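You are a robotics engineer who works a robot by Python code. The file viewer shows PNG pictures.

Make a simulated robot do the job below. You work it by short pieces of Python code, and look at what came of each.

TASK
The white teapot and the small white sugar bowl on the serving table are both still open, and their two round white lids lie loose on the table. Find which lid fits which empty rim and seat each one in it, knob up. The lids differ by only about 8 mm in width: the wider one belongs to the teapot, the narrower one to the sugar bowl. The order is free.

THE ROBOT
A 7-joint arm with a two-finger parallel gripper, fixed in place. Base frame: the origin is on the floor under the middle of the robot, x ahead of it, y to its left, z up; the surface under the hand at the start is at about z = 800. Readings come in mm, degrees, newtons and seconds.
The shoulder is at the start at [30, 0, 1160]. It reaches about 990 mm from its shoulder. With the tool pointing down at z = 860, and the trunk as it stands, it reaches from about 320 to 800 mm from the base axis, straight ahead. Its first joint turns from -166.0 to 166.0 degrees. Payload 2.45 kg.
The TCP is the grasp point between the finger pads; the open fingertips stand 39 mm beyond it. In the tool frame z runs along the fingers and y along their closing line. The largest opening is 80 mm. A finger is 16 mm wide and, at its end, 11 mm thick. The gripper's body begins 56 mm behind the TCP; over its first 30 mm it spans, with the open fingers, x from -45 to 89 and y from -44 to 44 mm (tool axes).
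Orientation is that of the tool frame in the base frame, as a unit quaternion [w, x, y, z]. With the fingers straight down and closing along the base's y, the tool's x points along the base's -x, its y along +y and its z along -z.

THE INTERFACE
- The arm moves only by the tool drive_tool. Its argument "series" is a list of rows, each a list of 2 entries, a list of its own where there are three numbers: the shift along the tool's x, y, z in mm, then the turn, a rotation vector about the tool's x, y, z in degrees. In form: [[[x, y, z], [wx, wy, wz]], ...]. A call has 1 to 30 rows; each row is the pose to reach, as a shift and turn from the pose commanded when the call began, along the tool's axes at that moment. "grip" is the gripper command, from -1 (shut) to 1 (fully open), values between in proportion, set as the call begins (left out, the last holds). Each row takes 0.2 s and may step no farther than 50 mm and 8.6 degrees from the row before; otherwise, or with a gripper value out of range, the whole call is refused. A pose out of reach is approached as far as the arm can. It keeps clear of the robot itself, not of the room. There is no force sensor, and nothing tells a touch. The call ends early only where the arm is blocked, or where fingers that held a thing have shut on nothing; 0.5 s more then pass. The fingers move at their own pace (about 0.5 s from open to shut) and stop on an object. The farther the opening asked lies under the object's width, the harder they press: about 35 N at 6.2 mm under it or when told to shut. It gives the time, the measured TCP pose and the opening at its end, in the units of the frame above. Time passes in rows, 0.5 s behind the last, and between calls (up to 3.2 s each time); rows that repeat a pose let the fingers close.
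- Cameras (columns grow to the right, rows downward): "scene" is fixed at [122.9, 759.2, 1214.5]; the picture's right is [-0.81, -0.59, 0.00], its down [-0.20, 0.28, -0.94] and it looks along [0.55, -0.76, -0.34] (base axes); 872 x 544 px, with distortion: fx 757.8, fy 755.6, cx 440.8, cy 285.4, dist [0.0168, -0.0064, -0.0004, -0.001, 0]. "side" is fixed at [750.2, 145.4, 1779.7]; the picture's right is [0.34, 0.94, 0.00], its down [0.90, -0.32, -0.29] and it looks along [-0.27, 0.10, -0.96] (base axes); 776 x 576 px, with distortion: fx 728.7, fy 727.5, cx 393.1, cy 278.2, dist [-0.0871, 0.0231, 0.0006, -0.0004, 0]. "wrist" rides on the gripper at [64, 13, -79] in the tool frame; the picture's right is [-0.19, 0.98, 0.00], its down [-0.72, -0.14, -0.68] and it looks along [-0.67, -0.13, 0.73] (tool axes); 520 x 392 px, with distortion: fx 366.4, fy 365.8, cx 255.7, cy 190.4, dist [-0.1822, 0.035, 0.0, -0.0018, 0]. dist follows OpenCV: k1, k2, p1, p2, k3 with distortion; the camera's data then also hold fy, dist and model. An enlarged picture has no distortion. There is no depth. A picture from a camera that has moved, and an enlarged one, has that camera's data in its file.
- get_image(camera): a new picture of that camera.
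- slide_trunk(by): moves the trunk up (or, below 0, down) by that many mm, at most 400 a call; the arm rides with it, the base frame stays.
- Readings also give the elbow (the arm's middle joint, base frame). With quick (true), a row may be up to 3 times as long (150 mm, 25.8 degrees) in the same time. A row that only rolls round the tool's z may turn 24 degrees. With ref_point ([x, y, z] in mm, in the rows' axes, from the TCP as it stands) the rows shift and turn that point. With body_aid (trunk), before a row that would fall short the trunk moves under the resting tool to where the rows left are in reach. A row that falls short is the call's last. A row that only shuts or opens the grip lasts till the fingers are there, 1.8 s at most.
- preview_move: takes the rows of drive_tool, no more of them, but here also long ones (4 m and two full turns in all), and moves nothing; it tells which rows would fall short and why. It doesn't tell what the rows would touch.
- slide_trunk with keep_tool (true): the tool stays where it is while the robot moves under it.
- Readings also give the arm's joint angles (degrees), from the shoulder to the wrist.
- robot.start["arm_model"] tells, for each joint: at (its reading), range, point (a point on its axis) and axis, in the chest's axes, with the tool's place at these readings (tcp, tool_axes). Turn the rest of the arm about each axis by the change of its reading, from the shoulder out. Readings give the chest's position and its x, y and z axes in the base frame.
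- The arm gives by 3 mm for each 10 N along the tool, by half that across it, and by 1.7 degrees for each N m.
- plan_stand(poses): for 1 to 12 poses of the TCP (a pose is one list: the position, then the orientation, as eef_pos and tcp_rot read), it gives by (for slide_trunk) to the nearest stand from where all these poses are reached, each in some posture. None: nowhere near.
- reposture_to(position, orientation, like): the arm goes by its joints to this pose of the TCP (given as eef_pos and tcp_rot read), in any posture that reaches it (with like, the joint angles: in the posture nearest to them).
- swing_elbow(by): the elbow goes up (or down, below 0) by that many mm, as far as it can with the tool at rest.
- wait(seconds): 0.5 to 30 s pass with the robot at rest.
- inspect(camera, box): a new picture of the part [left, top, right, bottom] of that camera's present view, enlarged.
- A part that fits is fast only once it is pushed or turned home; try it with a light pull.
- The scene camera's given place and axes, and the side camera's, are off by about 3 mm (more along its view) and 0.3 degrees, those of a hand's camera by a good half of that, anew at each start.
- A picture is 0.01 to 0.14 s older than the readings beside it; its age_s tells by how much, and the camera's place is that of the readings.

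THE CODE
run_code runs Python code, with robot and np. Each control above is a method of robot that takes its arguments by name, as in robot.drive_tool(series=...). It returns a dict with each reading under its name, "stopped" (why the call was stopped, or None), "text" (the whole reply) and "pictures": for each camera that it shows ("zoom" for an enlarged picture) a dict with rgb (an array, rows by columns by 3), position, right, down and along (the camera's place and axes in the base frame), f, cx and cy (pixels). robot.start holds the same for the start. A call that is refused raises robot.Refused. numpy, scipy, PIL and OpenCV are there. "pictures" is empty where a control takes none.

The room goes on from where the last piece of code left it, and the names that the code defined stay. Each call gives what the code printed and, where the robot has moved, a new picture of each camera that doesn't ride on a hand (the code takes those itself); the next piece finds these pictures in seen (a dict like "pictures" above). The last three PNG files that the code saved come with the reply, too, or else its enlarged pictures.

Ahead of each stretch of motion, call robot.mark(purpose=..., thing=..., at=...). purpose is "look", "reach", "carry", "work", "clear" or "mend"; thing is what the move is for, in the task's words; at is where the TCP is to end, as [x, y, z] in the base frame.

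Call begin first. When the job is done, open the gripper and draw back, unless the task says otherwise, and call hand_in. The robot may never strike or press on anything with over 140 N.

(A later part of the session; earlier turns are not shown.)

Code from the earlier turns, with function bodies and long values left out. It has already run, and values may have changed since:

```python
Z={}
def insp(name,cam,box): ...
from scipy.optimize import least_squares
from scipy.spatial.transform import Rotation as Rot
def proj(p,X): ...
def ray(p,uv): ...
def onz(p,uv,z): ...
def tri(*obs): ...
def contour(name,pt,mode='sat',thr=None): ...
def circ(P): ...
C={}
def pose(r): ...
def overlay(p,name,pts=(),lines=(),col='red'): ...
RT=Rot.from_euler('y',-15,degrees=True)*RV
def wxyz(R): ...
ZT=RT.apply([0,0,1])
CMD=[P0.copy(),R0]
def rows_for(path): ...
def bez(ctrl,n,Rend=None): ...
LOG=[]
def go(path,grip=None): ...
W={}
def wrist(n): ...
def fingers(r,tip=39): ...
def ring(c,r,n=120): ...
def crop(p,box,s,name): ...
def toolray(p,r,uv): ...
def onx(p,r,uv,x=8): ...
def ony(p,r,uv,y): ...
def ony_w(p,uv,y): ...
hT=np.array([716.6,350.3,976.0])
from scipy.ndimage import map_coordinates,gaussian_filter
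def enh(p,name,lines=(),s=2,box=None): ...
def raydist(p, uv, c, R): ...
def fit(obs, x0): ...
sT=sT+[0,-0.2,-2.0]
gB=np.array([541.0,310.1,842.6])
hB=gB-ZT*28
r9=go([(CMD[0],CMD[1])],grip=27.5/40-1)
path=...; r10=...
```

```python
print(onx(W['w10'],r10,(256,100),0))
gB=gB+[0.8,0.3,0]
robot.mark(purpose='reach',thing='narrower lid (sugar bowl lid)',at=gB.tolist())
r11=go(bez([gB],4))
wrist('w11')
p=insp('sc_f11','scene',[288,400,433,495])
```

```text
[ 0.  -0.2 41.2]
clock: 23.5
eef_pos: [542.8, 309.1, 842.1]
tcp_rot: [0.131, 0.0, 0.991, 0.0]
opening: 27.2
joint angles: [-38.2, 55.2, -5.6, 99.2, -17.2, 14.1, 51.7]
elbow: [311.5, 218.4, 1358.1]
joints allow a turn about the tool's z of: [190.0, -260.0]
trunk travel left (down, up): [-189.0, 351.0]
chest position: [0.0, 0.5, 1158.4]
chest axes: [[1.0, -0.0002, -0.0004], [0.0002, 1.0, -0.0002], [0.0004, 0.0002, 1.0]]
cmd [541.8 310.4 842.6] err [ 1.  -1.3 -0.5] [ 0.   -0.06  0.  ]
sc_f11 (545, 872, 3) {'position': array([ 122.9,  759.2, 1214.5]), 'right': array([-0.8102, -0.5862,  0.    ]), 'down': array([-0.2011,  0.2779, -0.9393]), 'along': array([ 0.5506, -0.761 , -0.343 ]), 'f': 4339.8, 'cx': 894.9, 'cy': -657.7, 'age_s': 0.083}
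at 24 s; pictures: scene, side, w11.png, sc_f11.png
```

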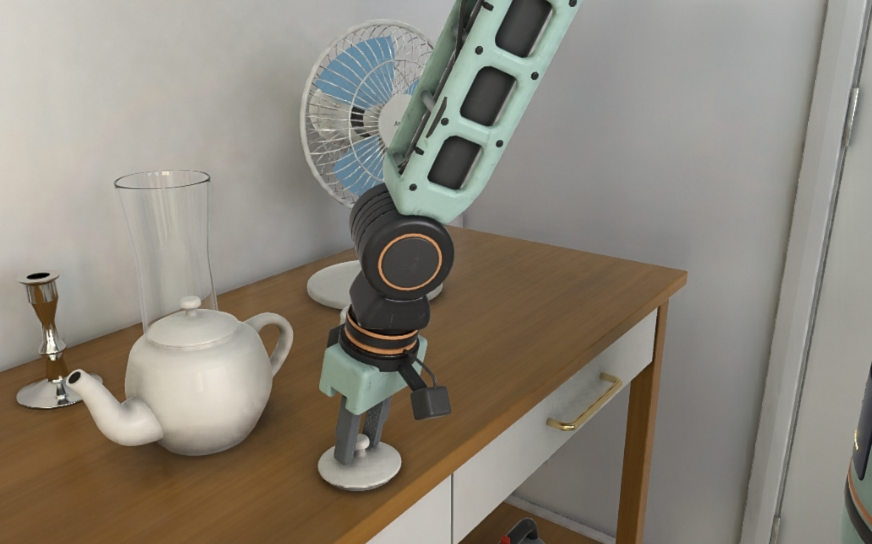

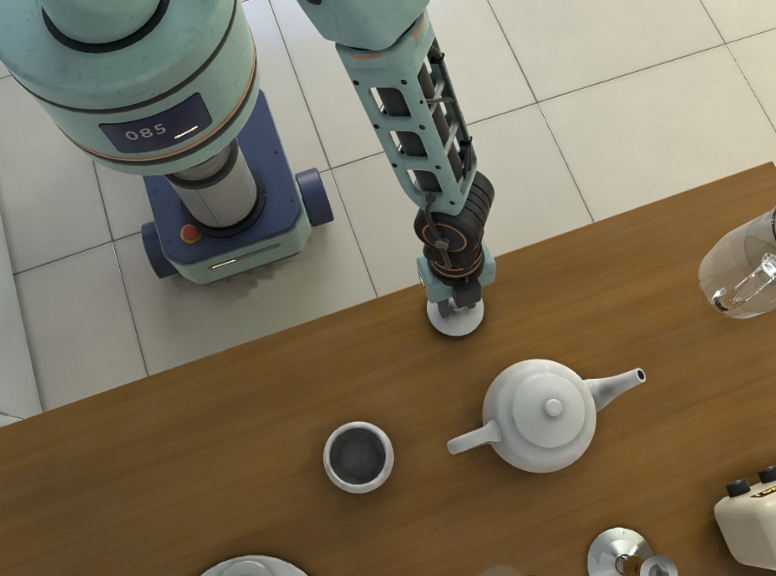

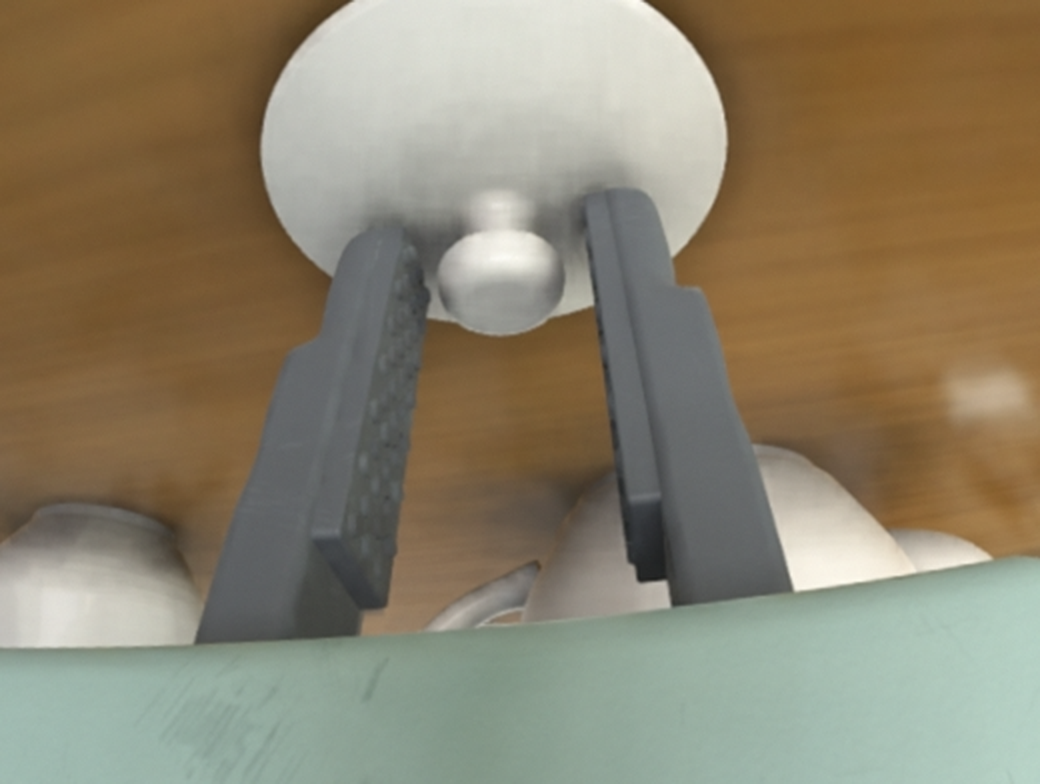

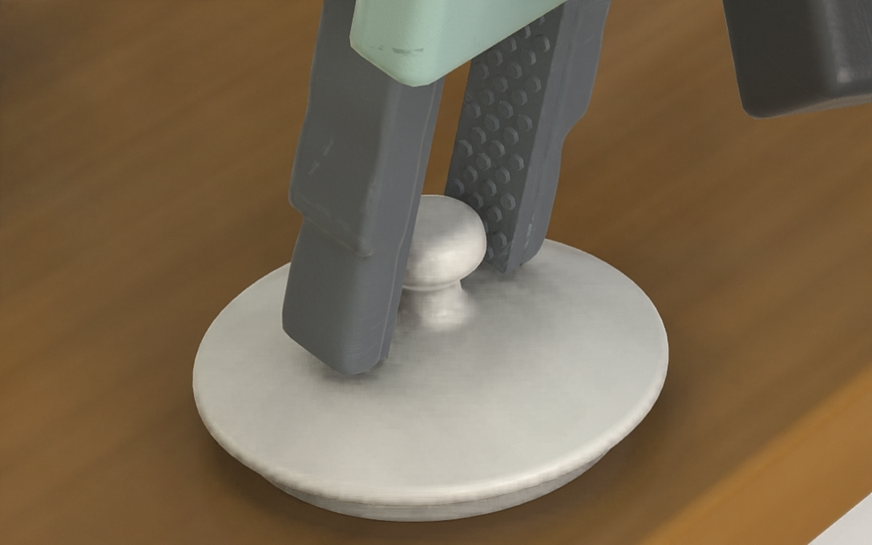

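```python
r12=go([(CMD[0],CMD[1])],grip=13/40-1)
hS=np.array([688.0,120.7,921.0])
if 17<r12['opening']<22:
    robot.mark(purpose='carry',thing='narrower lid (sugar bowl lid)',at=[688.0,120.7,900.0])
    path=bez([gB+[0,0,100],hS+[-25,20,65],hS],14)
    print(np.array([p for p,_ in path]).round(0))
    r13=go(path)
    wrist('w13')
    p=insp('sc_s13','scene',[300,255,450,349])
    p=insp('sd_s13','side',[293,407,428,507])
```

```text
clock: 25.3
eef_pos: [541.7, 309.9, 843.9]
tcp_rot: [0.13, 0.0, 0.991, -0.001]
opening: 19.7
joint angles: [-38.1, 55.1, -5.5, 99.2, -17.2, 14.2, 51.7]
elbow: [312.2, 212.7, 1358.3]
joints allow a turn about the tool's z of: [190.0, -260.0]
trunk travel left (down, up): [-189.0, 351.0]
chest position: [0.0, 0.5, 1158.4]
chest axes: [[1.0, -0.0002, -0.0004], [0.0002, 1.0, -0.0002], [0.0004, 0.0002, 1.0]]
cmd [541.8 310.4 842.6] err [-0.1 -0.5  1.3] [-0.11  0.05 -0.01]
[[542. 310. 847.]
 [543. 309. 859.]
 [547. 303. 877.]
 [555. 292. 896.]
 [568. 275. 915.]
 [583. 253. 930.]
 [601. 229. 941.]
 [620. 204. 949.]
 [638. 180. 952.]
 [655. 158. 950.]
 [670. 140. 944.]
 [681. 128. 934.]
 [686. 122. 925.]
 [688. 121. 921.]]
clock: 29.0
eef_pos: [690.3, 118.7, 921.7]
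tcp_rot: [0.13, 0.001, 0.991, -0.001]
opening: 19.7
joint angles: [-6.6, 52.3, 6.9, 87.4, -18.3, 26.8, 25.5]
elbow: [372.6, 41.6, 1374.1]
joints allow a turn about the tool's z of: [200.0, -230.0]
trunk travel left (down, up): [-189.0, 351.0]
chest position: [1.0, -0.2, 1159.7]
chest axes: [[1.0, 0.0, -0.0004], [0.0, 1.0, -0.0001], [0.0004, 0.0001, 1.0]]
cmd [688.  120.7 921. ] err [ 2.3 -2.   0.7] [-0.1   0.05 -0.13]
sc_s13 (545, 872, 3) {'position': array([ 122.9,  759.2, 1214.5]), 'right': array([-0.8102, -0.5862,  0.    ]), 'down': array([-0.2011,  0.2779, -0.9393]), 'along': array([ 0.5506, -0.761 , -0.343 ]), 'f': 4382.5, 'cx': 816.0, 'cy': 176.1, 'age_s': 0.091}
sd_s13 (577, 776, 3) {'position': array([ 750.2,  145.4, 1779.7]), 'right': array([0.3381, 0.9411, 0.    ]), 'down': array([ 0.9013, -0.3238, -0.2877]), 'along': array([-0.2708,  0.0973, -0.9577]), 'f': 4124.5, 'cx': 574.1, 'cy': -732.3, 'age_s': 0.09}
at 29 s; pictures: scene, side, w13.png, sc_s13.png, sd_s13.png
```

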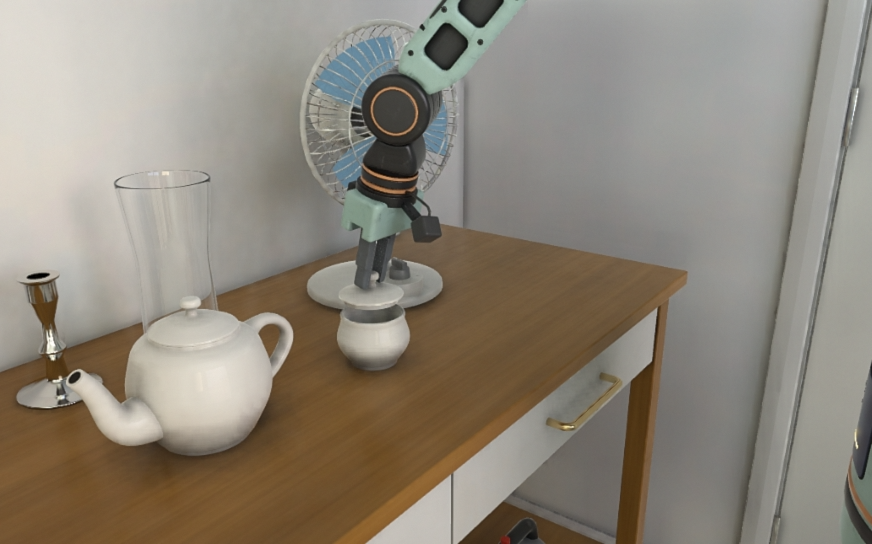

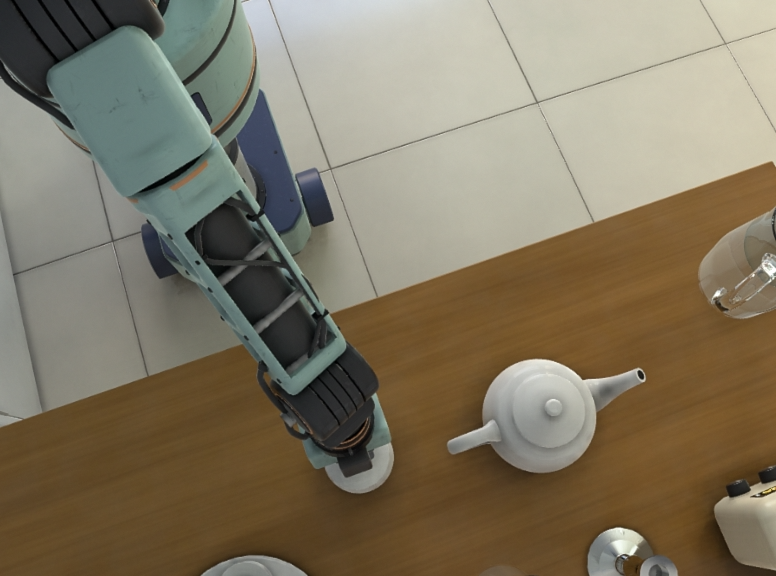

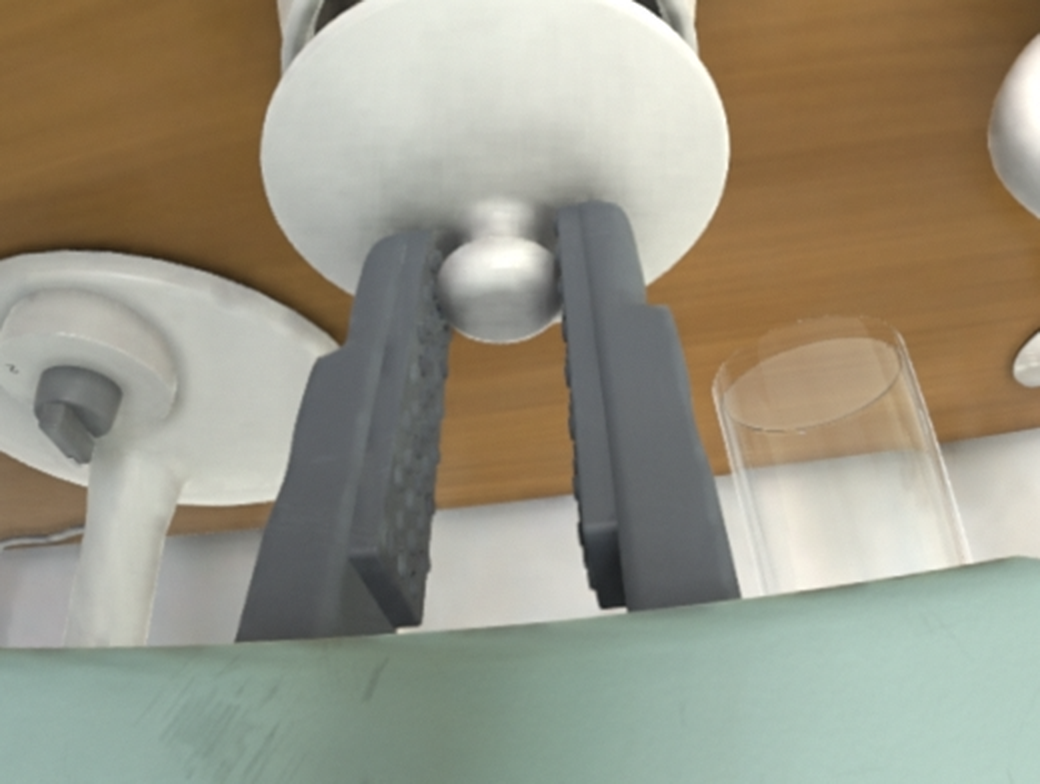

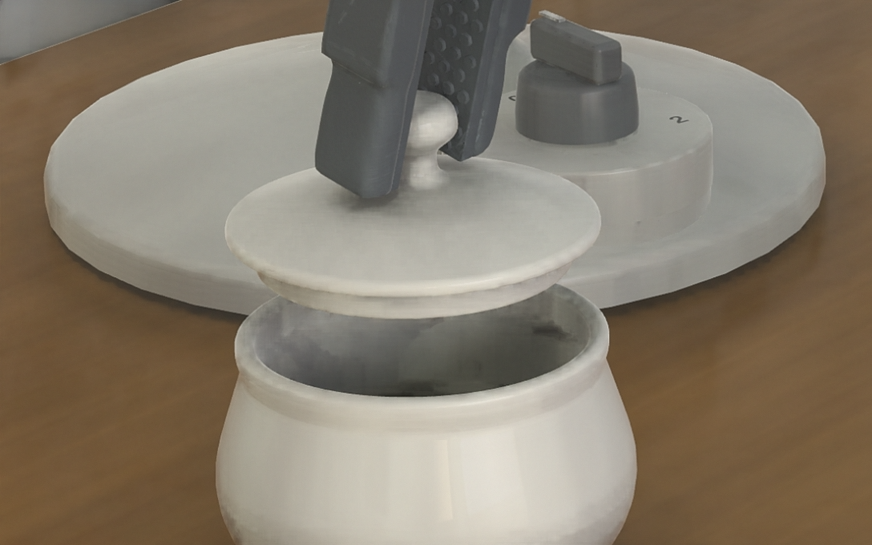

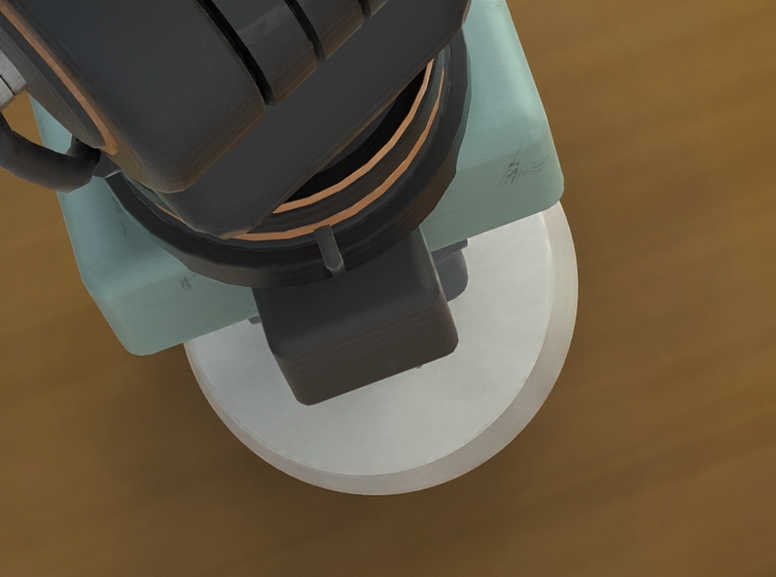

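```python
def snap(p,c,R,angs,w=1.6):
    g=gaussian_filter(p['rgb'].astype(float).mean(2),0.8); out=[]
    rs=np.linspace(R-w,R+w,65)
    for a in np.radians(angs):
        U=proj(p,np.array(c)+rs[:,None]*[np.cos(a),np.sin(a),0])
        v=map_coordinates(g,[U[:,1],U[:,0]],order=1); out.append(U[np.argmin(np.gradient(v))])
    return np.array(out)
l_sd=[(192,345),(215,396),(260,443),(310,468),(370,475),(430,462),(490,424),(535,362),(553,290),(545,222)]
a,e=circ(onz(Z['sd_s13'],l_sd,890.5)); print('manual',a,e)
pts=snap(Z['sd_s13'],(a[0],a[1],890.5),a[2],np.arange(-85,86,3))
a,e=circ(onz(Z['sd_s13'],pts,890.5)); print('lid side',a,e)
b,e=circ(onz(Z['sd_bowl3'],C['sd_bowl3'],862)); print('rim side',b,e)
pts=snap(Z['sd_bowl3'],(b[0],b[1],867),39,np.arange(-60,60,3),1.5); print('rim outer',circ(onz(Z['sd_bowl3'],pts,867)))
p=Z['sc_s13']
L=tri((p,(413,225.5)),(Z['sd_s13'],proj(Z['sd_s13'],(a[0],a[1],890.5))[0])); print(L)
Rm=tri((p,(422,338)),(Z['sd_s13'],proj(Z['sd_s13'],(b[0],b[1],867))[0])); print(Rm)
d=ray(p,(422,338))[0]; n=np.array([-d[1],d[0],0]); n/=np.linalg.norm(n)
print(n,'lateral lid-rim',(onz(p,(413,225.5),L[0][2])[0]-onz(p,(422,338),Rm[0][2])[0])@n,'side says',(a-b)[:2]@n[:2])
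enh(Z['sd_s13'],'e1',[ring((a[0],a[1],890.5),a[2],60)],box=(150,160,620,520))
```

```text
manual [692.81 119.89  39.02] 0.2
lid side [691.96 119.52  39.74] 0.29
rim side [691.09 120.25  34.19] 0.15
rim outer (array([691.67, 120.44,  38.64]), np.float64(0.37))
(array([691.1481138 , 118.76715627, 892.32420004]), [np.float64(1.2164891277469005), np.float64(1.2164891277466459)])
(array([689.8855395 , 119.17636169, 867.48092446]), [np.float64(1.62953652674705), np.float64(1.6295365267469462)])
[0.74978497 0.66168157 0.        ] lateral lid-rim 1.0882967922993831 side says 0.1692853816135967
at 29 s; pictures: e1.png
```

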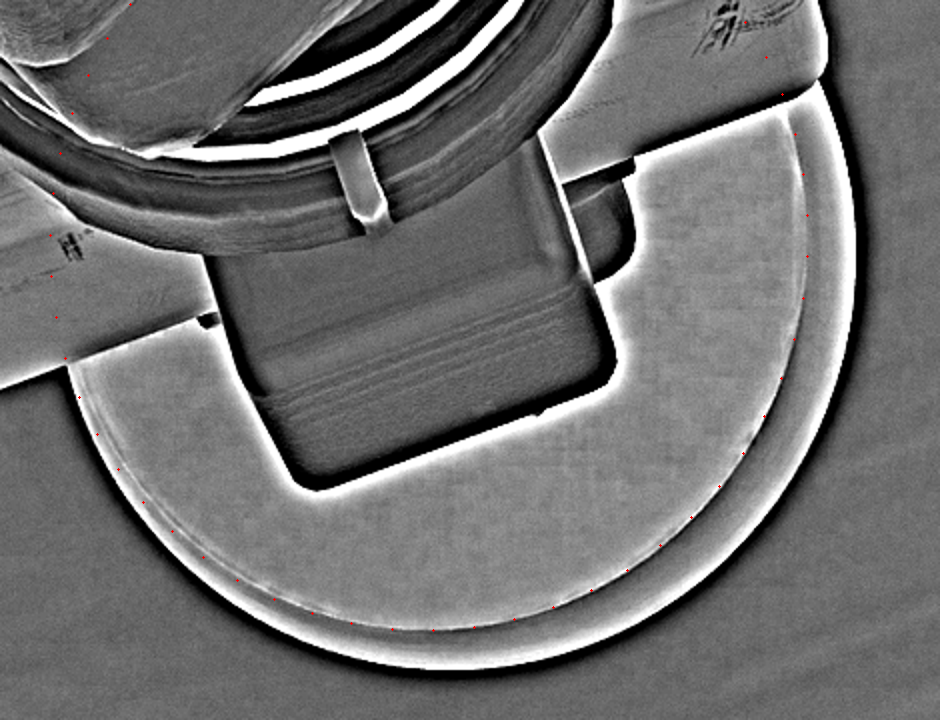

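```python
sS=hS+[-1.5,0.2,-22.7]
robot.mark(purpose='carry',thing='narrower lid (sugar bowl lid)',at=sS.tolist())
path=[(hS+[-1.5*f,0.2*f,-d],RT) for f,d in[(.5,1.5),(1,5),(1,9),(1,13),(1,16.5),(1,19.3),(1,21.4),(1,22.7)]]
r14=go(path)
wrist('w14')
p=insp('sc_s14','scene',[300,255,450,349])
p=insp('sd_s14','side',[293,407,428,507])
```

```text
clock: 31.0
eef_pos: [687.5, 121.7, 904.0]
tcp_rot: [0.133, 0.0, 0.991, 0.007]
opening: 19.6
joint angles: [-6.7, 54.0, 6.8, 87.5, -18.3, 24.5, 25.7]
elbow: [380.5, 44.3, 1365.0]
joints allow a turn about the tool's z of: [200.0, -230.0]
trunk travel left (down, up): [-189.0, 351.0]
chest position: [-0.2, -1.4, 1160.6]
chest axes: [[1.0, 0.0001, 0.0003], [-0.0001, 1.0, 0.0001], [-0.0003, -0.0001, 1.0]]
cmd [686.5 120.9 898.3] err [1.  0.8 5.7] [ 0.8  -0.29  0.1 ]
sc_s14 (545, 872, 3) {'position': array([ 122.9,  759.2, 1214.5]), 'right': array([-0.8102, -0.5862,  0.    ]), 'down': array([-0.2011,  0.2779, -0.9393]), 'along': array([ 0.5506, -0.761 , -0.343 ]), 'f': 4382.5, 'cx': 816.0, 'cy': 176.1, 'age_s': 0.081}
sd_s14 (577, 776, 3) {'position': array([ 750.2,  145.4, 1779.7]), 'right': array([0.3381, 0.9411, 0.    ]), 'down': array([ 0.9013, -0.3238, -0.2877]), 'along': array([-0.2708,  0.0973, -0.9577]), 'f': 4124.5, 'cx': 574.1, 'cy': -732.3, 'age_s': 0.081}
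at 31 s; pictures: scene, side, w14.png, sc_s14.png, sd_s14.png
```

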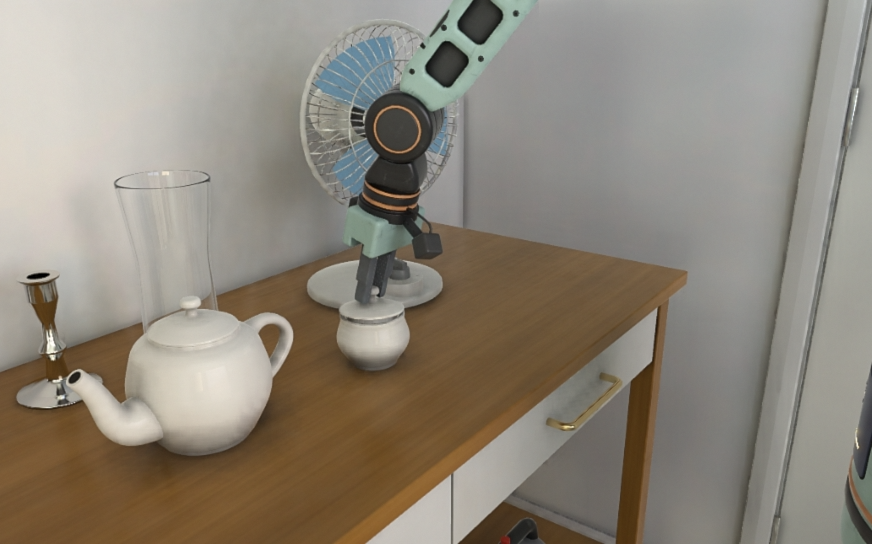

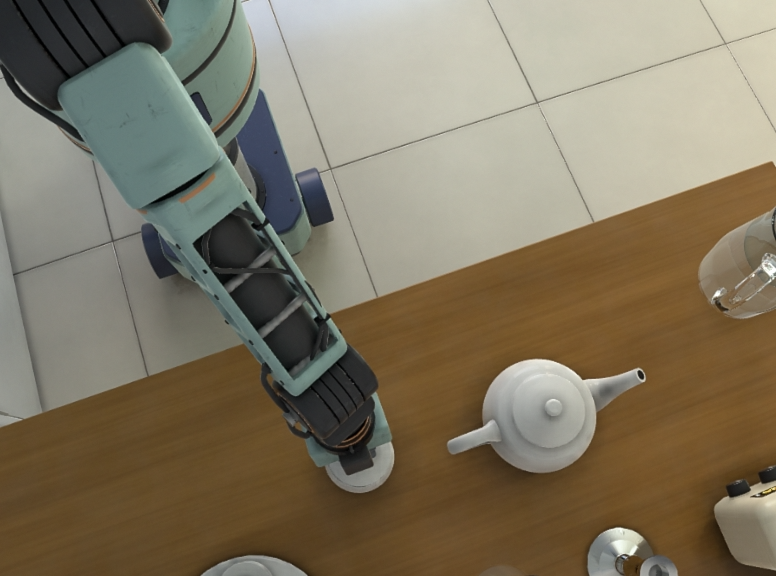

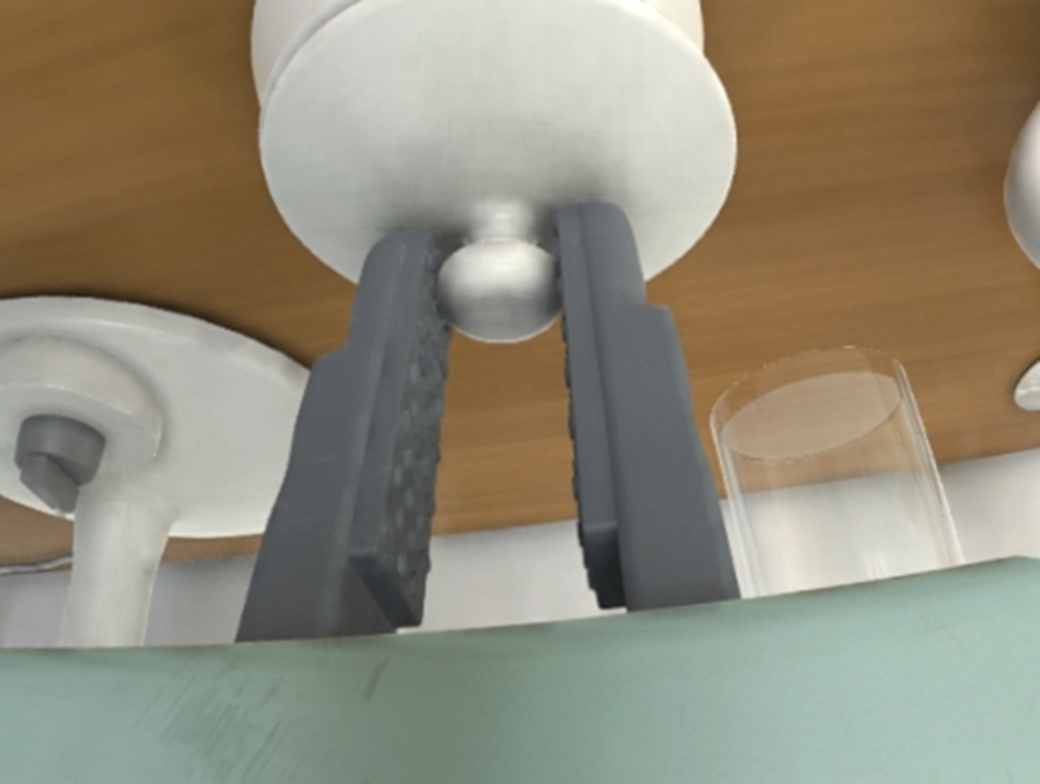

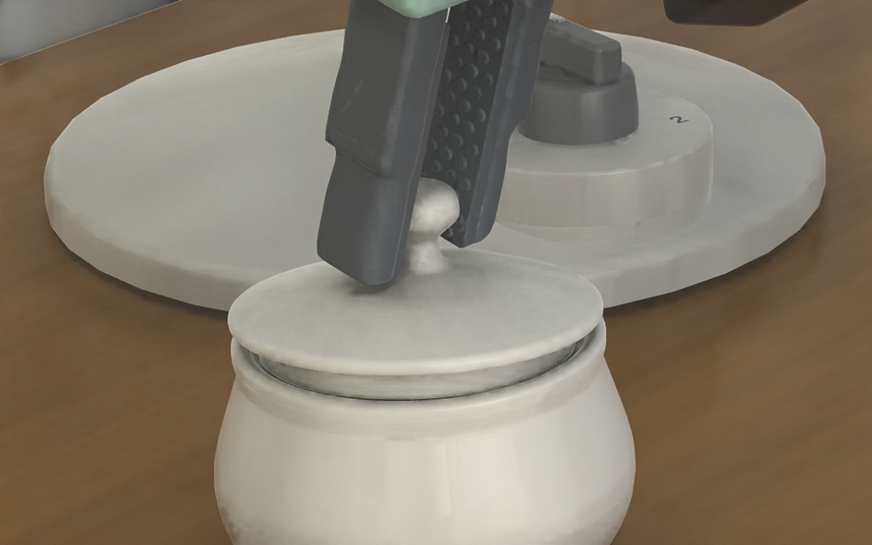

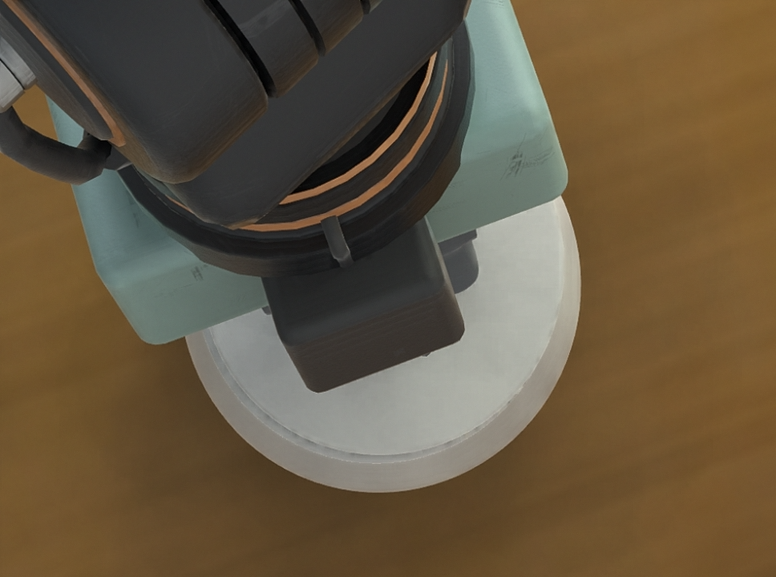

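```python
l_sd=[(211,335),(232,382),(270,422),(320,448),(380,456),(440,444),(500,407),(540,352),(558,280),(552,215)]
a,e=circ(onz(Z['sd_s14'],l_sd,875)); print('lid',a,e)
body0=contour('sd_bowl3',(375,480)); print('body0',circ(onz(Z['sd_bowl3'],body0,840)))
for n in('sd_s13','sd_s14'):
    c=contour(n,(375,485)); c=c[c[:,1]>370]; print(n,'body',circ(onz(Z[n],c,840)))
enh(Z['sd_s14'],'e1',[ring((a[0],a[1],875),a[2],60)],box=(150,160,620,520))
enh(Z['sc_s14'],'e2',s=3,box=(200,160,640,460))
enh(Z['sc_s13'],'e3',s=3,box=(200,120,640,460))
for r in LOG: print(r['eef_pos'],r['chest position'],r['joint angles'])
```

```text
lid [690.29 122.6   38.51] 0.2
body0 (array([691.18, 120.18,  44.36]), np.float64(0.1))
sd_s13 body (array([691.23, 120.3 ,  44.36]), np.float64(0.06))
sd_s14 body (array([690.91, 121.06,  44.39]), np.float64(0.06))
[529.6, 152.1, 925.6] [-0.2, 0.8, 1159.8] [-22.2, 39.2, -4.2, 117.3, -12.7, 9.9, 31.4]
[549.2, 151.6, 846.7] [-0.2, 0.9, 1159.8] [-22.4, 50.6, -5.2, 111.7, -12.2, 4.0, 31.5]
[548.9, 53.7, 872.8] [0.0, 0.8, 1159.7] [-7.5, 45.7, -1.1, 116.7, -16.7, 3.2, 23.3]
[556.4, 55.2, 846.0] [0.0, 0.8, 1159.8] [-8.0, 49.8, -1.8, 114.1, -16.5, 1.5, 23.4]
[556.8, 55.3, 846.0] [0.0, 0.9, 1159.7] [-7.9, 49.8, -1.7, 114.0, -16.5, 1.7, 23.3]
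[715.4, 349.8, 975.7] [0.2, 0.6, 1158.4] [-27.1, 61.6, 4.0, 57.1, -14.5, 48.9, 36.9]
[717.6, 350.2, 955.2] [0.1, 0.5, 1158.4] [-27.2, 63.6, 3.8, 56.2, -14.6, 47.8, 37.1]
[718.4, 350.4, 955.3] [0.0, 0.4, 1158.5] [-27.2, 63.7, 3.9, 56.2, -14.5, 47.7, 37.1]
[718.2, 349.9, 955.6] [-0.3, 0.3, 1158.4] [-27.0, 63.6, 4.0, 56.5, -14.4, 47.5, 37.0]
[532.3, 308.7, 868.8] [0.0, 0.5, 1158.4] [-38.6, 51.4, -5.4, 101.9, -17.3, 15.2, 51.9]
[542.8, 309.1, 842.1] [0.0, 0.5, 1158.4] [-38.2, 55.2, -5.6, 99.2, -17.2, 14.1, 51.7]
[541.7, 309.9, 843.9] [0.0, 0.5, 1158.4] [-38.1, 55.1, -5.5, 99.2, -17.2, 14.2, 51.7]
[690.3, 118.7, 921.7] [1.0, -0.2, 1159.7] [-6.6, 52.3, 6.9, 87.4, -18.3, 26.8, 25.5]
[687.5, 121.7, 904.0] [-0.2, -1.4, 1160.6] [-6.7, 54.0, 6.8, 87.5, -18.3, 24.5, 25.7]
at 31 s; pictures: e1.png, e2.png, e3.png
```

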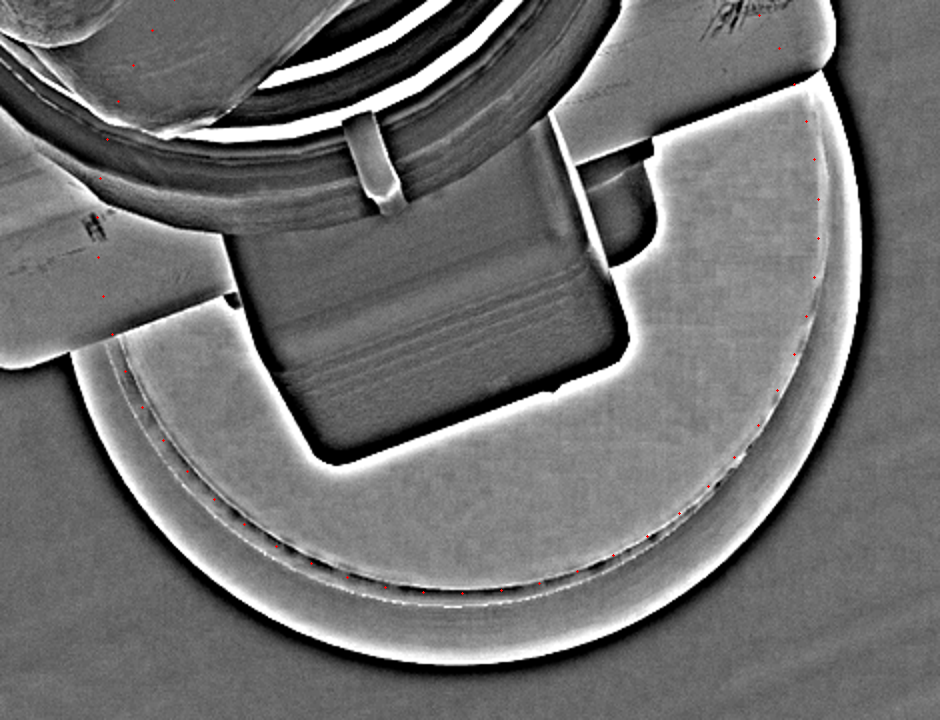

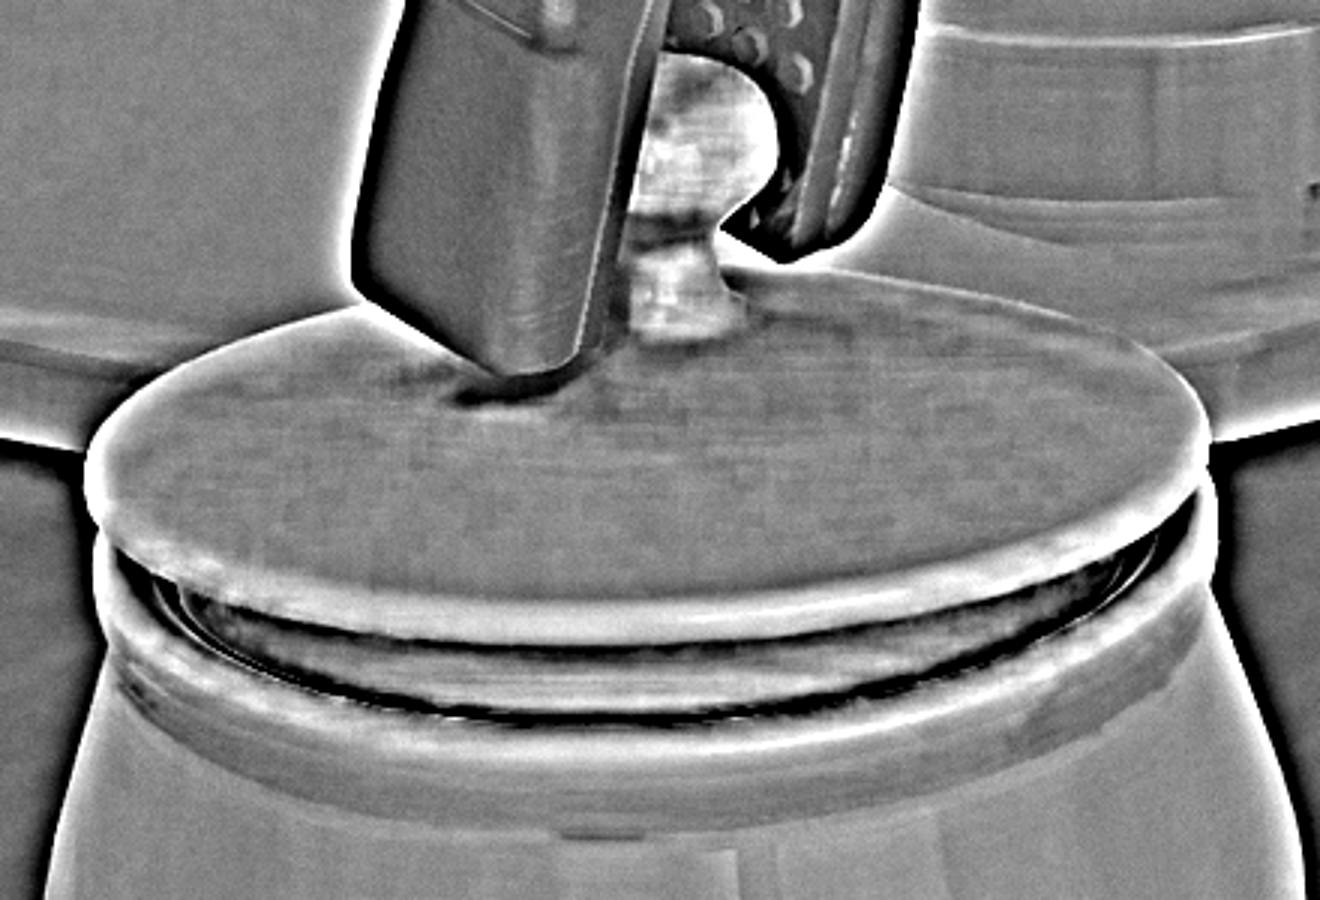

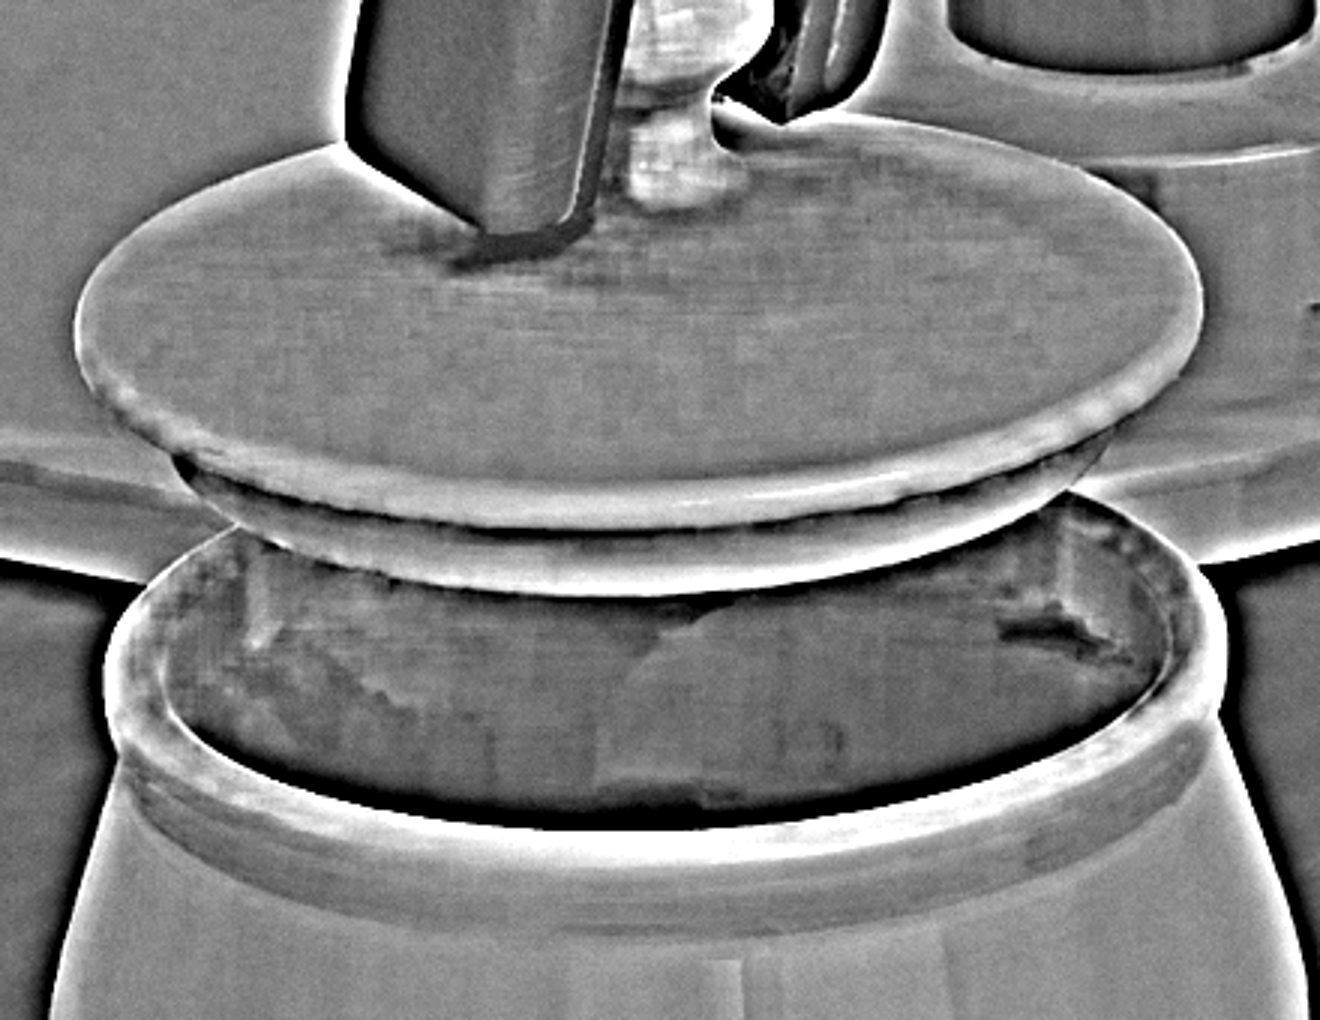

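```python
mS=np.array([687.5,120.0,907.0])
robot.mark(purpose='mend',thing='narrower lid (sugar bowl lid)',at=mS.tolist())
r15=go([(np.array([686.5,120.9,902.0]),RT),(np.array([686.7,120.7,905.8]),RT),(mS,RT)])
wrist('w15')
p=insp('sc_s15','scene',[300,255,450,349])
p=insp('sd_s15','side',[293,407,428,507])
c=contour('sd_s15',(375,485)); c=c[c[:,1]>370]; b,e=circ(onz(p,c,840)); print('body',b,e)
enh(p,'sd_s15',[ring((b[0],b[1],877),39.15,60)],box=(150,160,620,520))
```

```text
clock: 32.9
eef_pos: [687.4, 120.7, 906.9]
tcp_rot: [0.131, 0.001, 0.991, -0.001]
opening: 19.6
joint angles: [-7.0, 53.6, 6.4, 87.4, -18.3, 25.4, 25.7]
elbow: [378.6, 49.9, 1369.3]
joints allow a turn about the tool's z of: [200.0, -230.0]
trunk travel left (down, up): [-189.0, 351.0]
chest position: [-0.1, -1.3, 1160.5]
chest axes: [[1.0, 0.0002, -0.0004], [-0.0002, 1.0, -0.0001], [0.0004, 0.0001, 1.0]]
cmd [687.5 120.  907. ] err [-0.1  0.7 -0.1] [-0.1  -0.06 -0.13]
sc_s15 (545, 872, 3) {'position': array([ 122.9,  759.2, 1214.5]), 'right': array([-0.8102, -0.5862,  0.    ]), 'down': array([-0.2011,  0.2779, -0.9393]), 'along': array([ 0.5506, -0.761 , -0.343 ]), 'f': 4382.5, 'cx': 816.0, 'cy': 176.1, 'age_s': 0.072}
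sd_s15 (577, 776, 3) {'position': array([ 750.2,  145.4, 1779.7]), 'right': array([0.3381, 0.9411, 0.    ]), 'down': array([ 0.9013, -0.3238, -0.2877]), 'along': array([-0.2708,  0.0973, -0.9577]), 'f': 4124.5, 'cx': 574.1, 'cy': -732.3, 'age_s': 0.072}
body [690.87 120.21  44.34] 0.07
at 33 s; pictures: scene, side, w15.png, sc_s15.png, sd_s15.png
```

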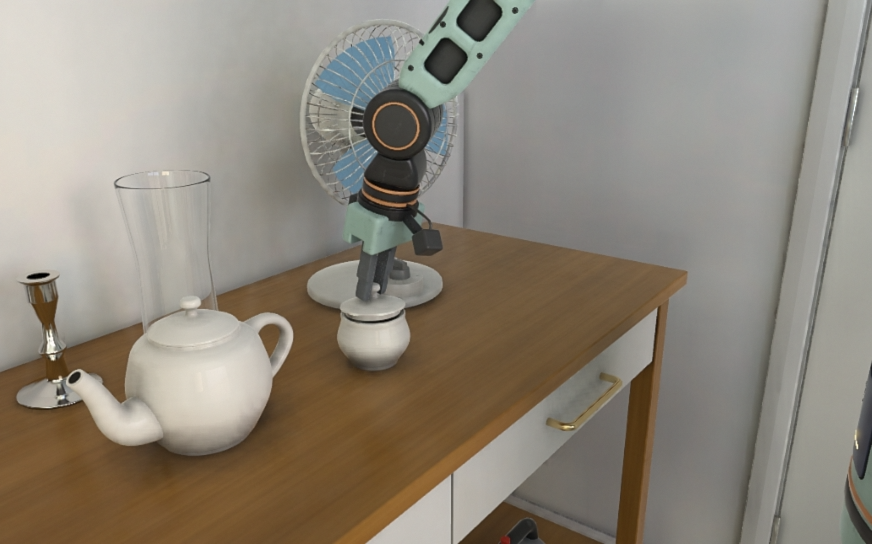

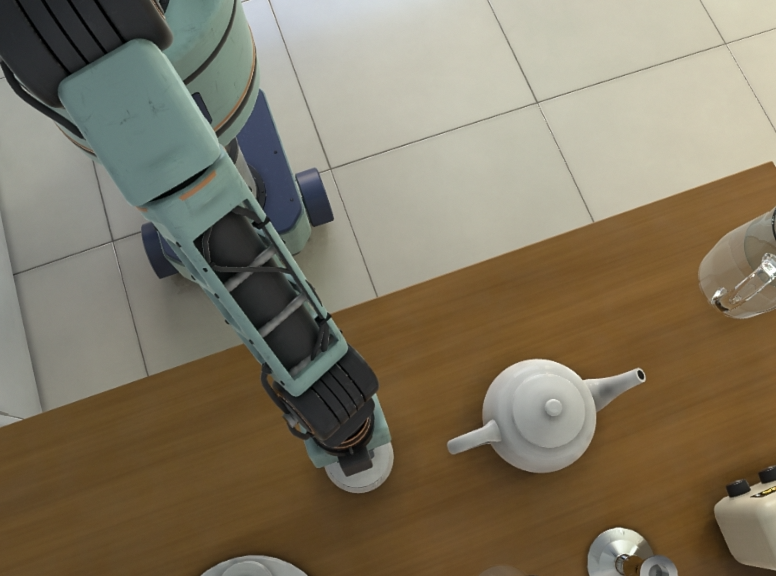

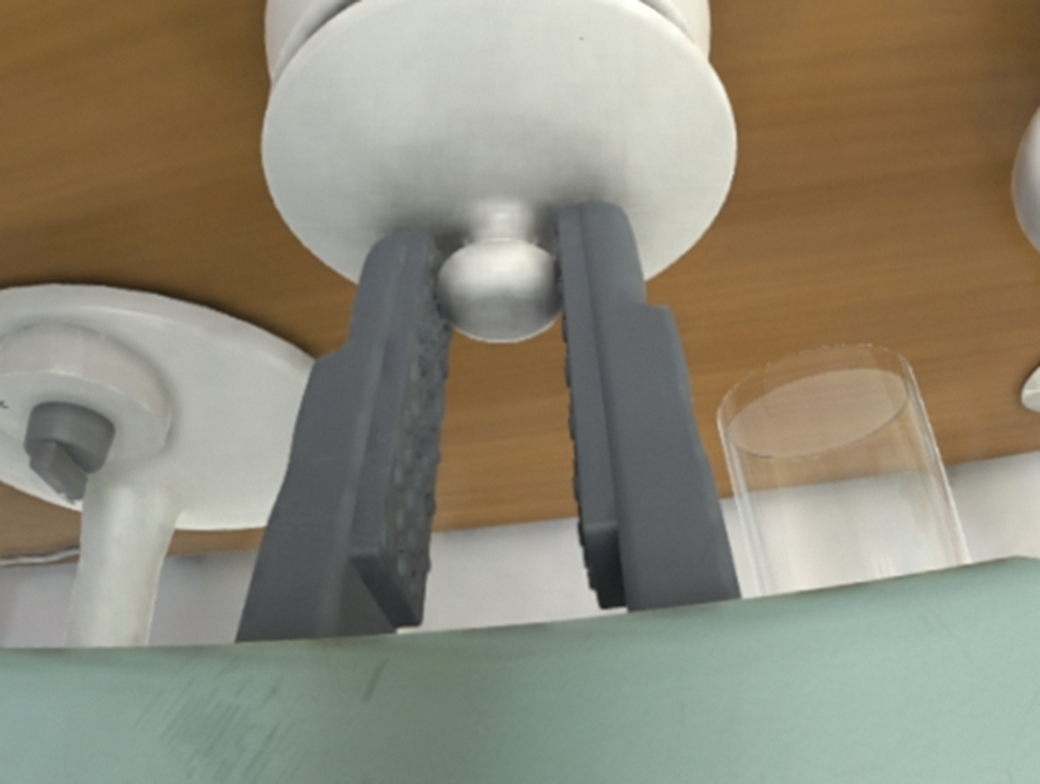

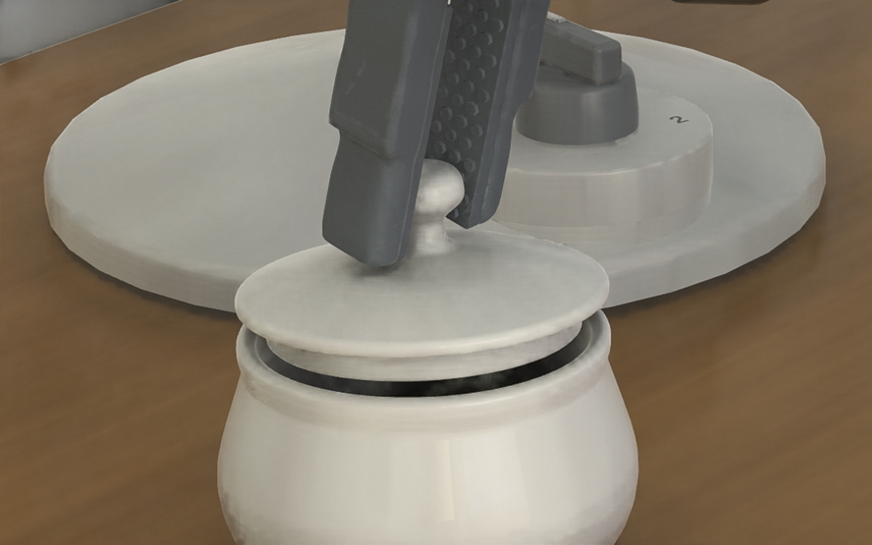

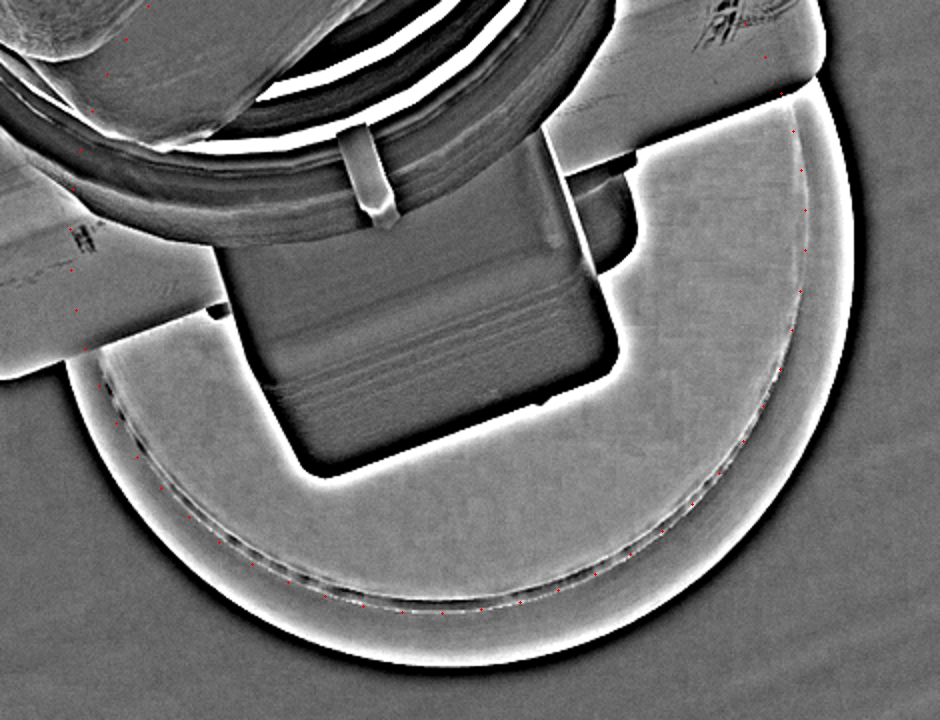

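```python
def toolcam(p,r):
    P,R=pose(r); q=dict(p); q['position']=R.inv().apply(p['position']-P)
    for k in('right','down','along'): q[k]=R.inv().apply(p[k])
    return q
def relcam(n,r):  # wrist camera about the TCP, in base axes at the commanded lean
    q=toolcam(W[n],r); q['position']=RT.apply([64,13,-79])
    for k in('right','down','along'): q[k]=RT.apply(q[k])
    return q
def tring(c,t,R,n=720):
    return np.array(c)+Rot.from_rotvec(np.radians([t[0],t[1],0])).apply(ring((0,0,0),R,n))
def pdist(p,uv,X):
    U=proj(p,X); D=np.linalg.norm(uv[:,None]-U[None],axis=2); i=D.argmin(1)
    T=np.roll(U,-2,0)-np.roll(U,2,0); N=np.c_[T[:,1],-T[:,0]]; N/=np.linalg.norm(N,axis=1,keepdims=True)
    return ((uv-U[i])*N[i]).sum(1)
def edges(p,X,w=4):
    U=proj(p,X); g=gaussian_filter(p['rgb'][...,2].astype(float),0.6); out=[]
    T=np.roll(U,-1,0)-np.roll(U,1,0); N=np.c_[T[:,1],-T[:,0]]; N/=np.linalg.norm(N,axis=1,keepdims=True)
    if ((U-U.mean(0))*N).sum()<0:N=-N
    s=np.linspace(-w,w,81)
    for u,n in zip(U,N):
        if u[1]<4 or (172<u[0]<328 and u[1]>100): continue
        Q=u+s[:,None]*n; v=map_coordinates(g,[Q[:,1],Q[:,0]],order=3,mode='nearest'); d=np.gradient(v)
        if d.min()<-0.8: out.append(Q[d.argmin()])
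    return np.array(out)
man={'w11':[(352,2),(285,65),(261,150),(285,228),(330,274),(680,255),(715,200),(727,140),(705,62),(645,3)],
 'w13':[(355,4),(285,72),(261,155),(290,240),(350,292),(650,287),(712,215),(729,148),(700,62),(640,5)],
 'w15':[(355,2),(285,68),(262,148),(292,228),(355,281),(650,276),(716,210),(736,142),(708,60),(645,3)]}
kn={'w11':(501.5,283),'w13':(500.5,290),'w15':(500.5,290)}
F={}
for n,r in(('w11',r11),('w13',r13),('w15',r15)):
    q=relcam(n,r); uv=np.array(man[n])/2-.25; x=np.array([3,0,-33,0,0.])
    for it in range(2):
        def f(a):
            k=a[:3]+Rot.from_rotvec(np.radians([a[3],a[4],0])).apply([0,0,24])
            return np.r_[pdist(q,uv,tring(a[:3],a[3:],39.15)),3*(proj(q,k)[0]-(np.array(kn[n])/2-.25))]
        s=least_squares(f,x,loss='soft_l1',f_scale=.5); x=s.x
        if it==0: uv=edges(q,tring(x[:3],x[3:],39.15,150),2.5)
    F[n]=x; print(n,x.round(2),len(uv),s.fun.std().round(2),s.fun[-2:].round(1))
l=np.array([(105,348),(122,400),(170,478),(240,540),(320,580),(440,600),(550,582),(640,538),(720,466),(778,365),(806,240),(793,108)])/2+[150,160]-.5
print('lid side',circ(onz(Z['sd_s15'],l,878)))
enh(Z['sc_s15'],'e2',s=3,box=(200,140,640,460))
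```

```text
w11 [  2.18  -0.91 -34.58  -0.14  -1.85] 72 0.96 [-0.   8.1]
w13 [  2.47  -0.95 -33.02   0.44  -1.59] 78 1.26 [ 0.5 10.9]
w15 [  0.98   0.07 -32.92   2.42   2.03] 77 1.63 [ 0.4 14.3]
lid side (array([690.42, 121.17,  38.53]), np.float64(0.2))
at 33 s; pictures: e2.png
```

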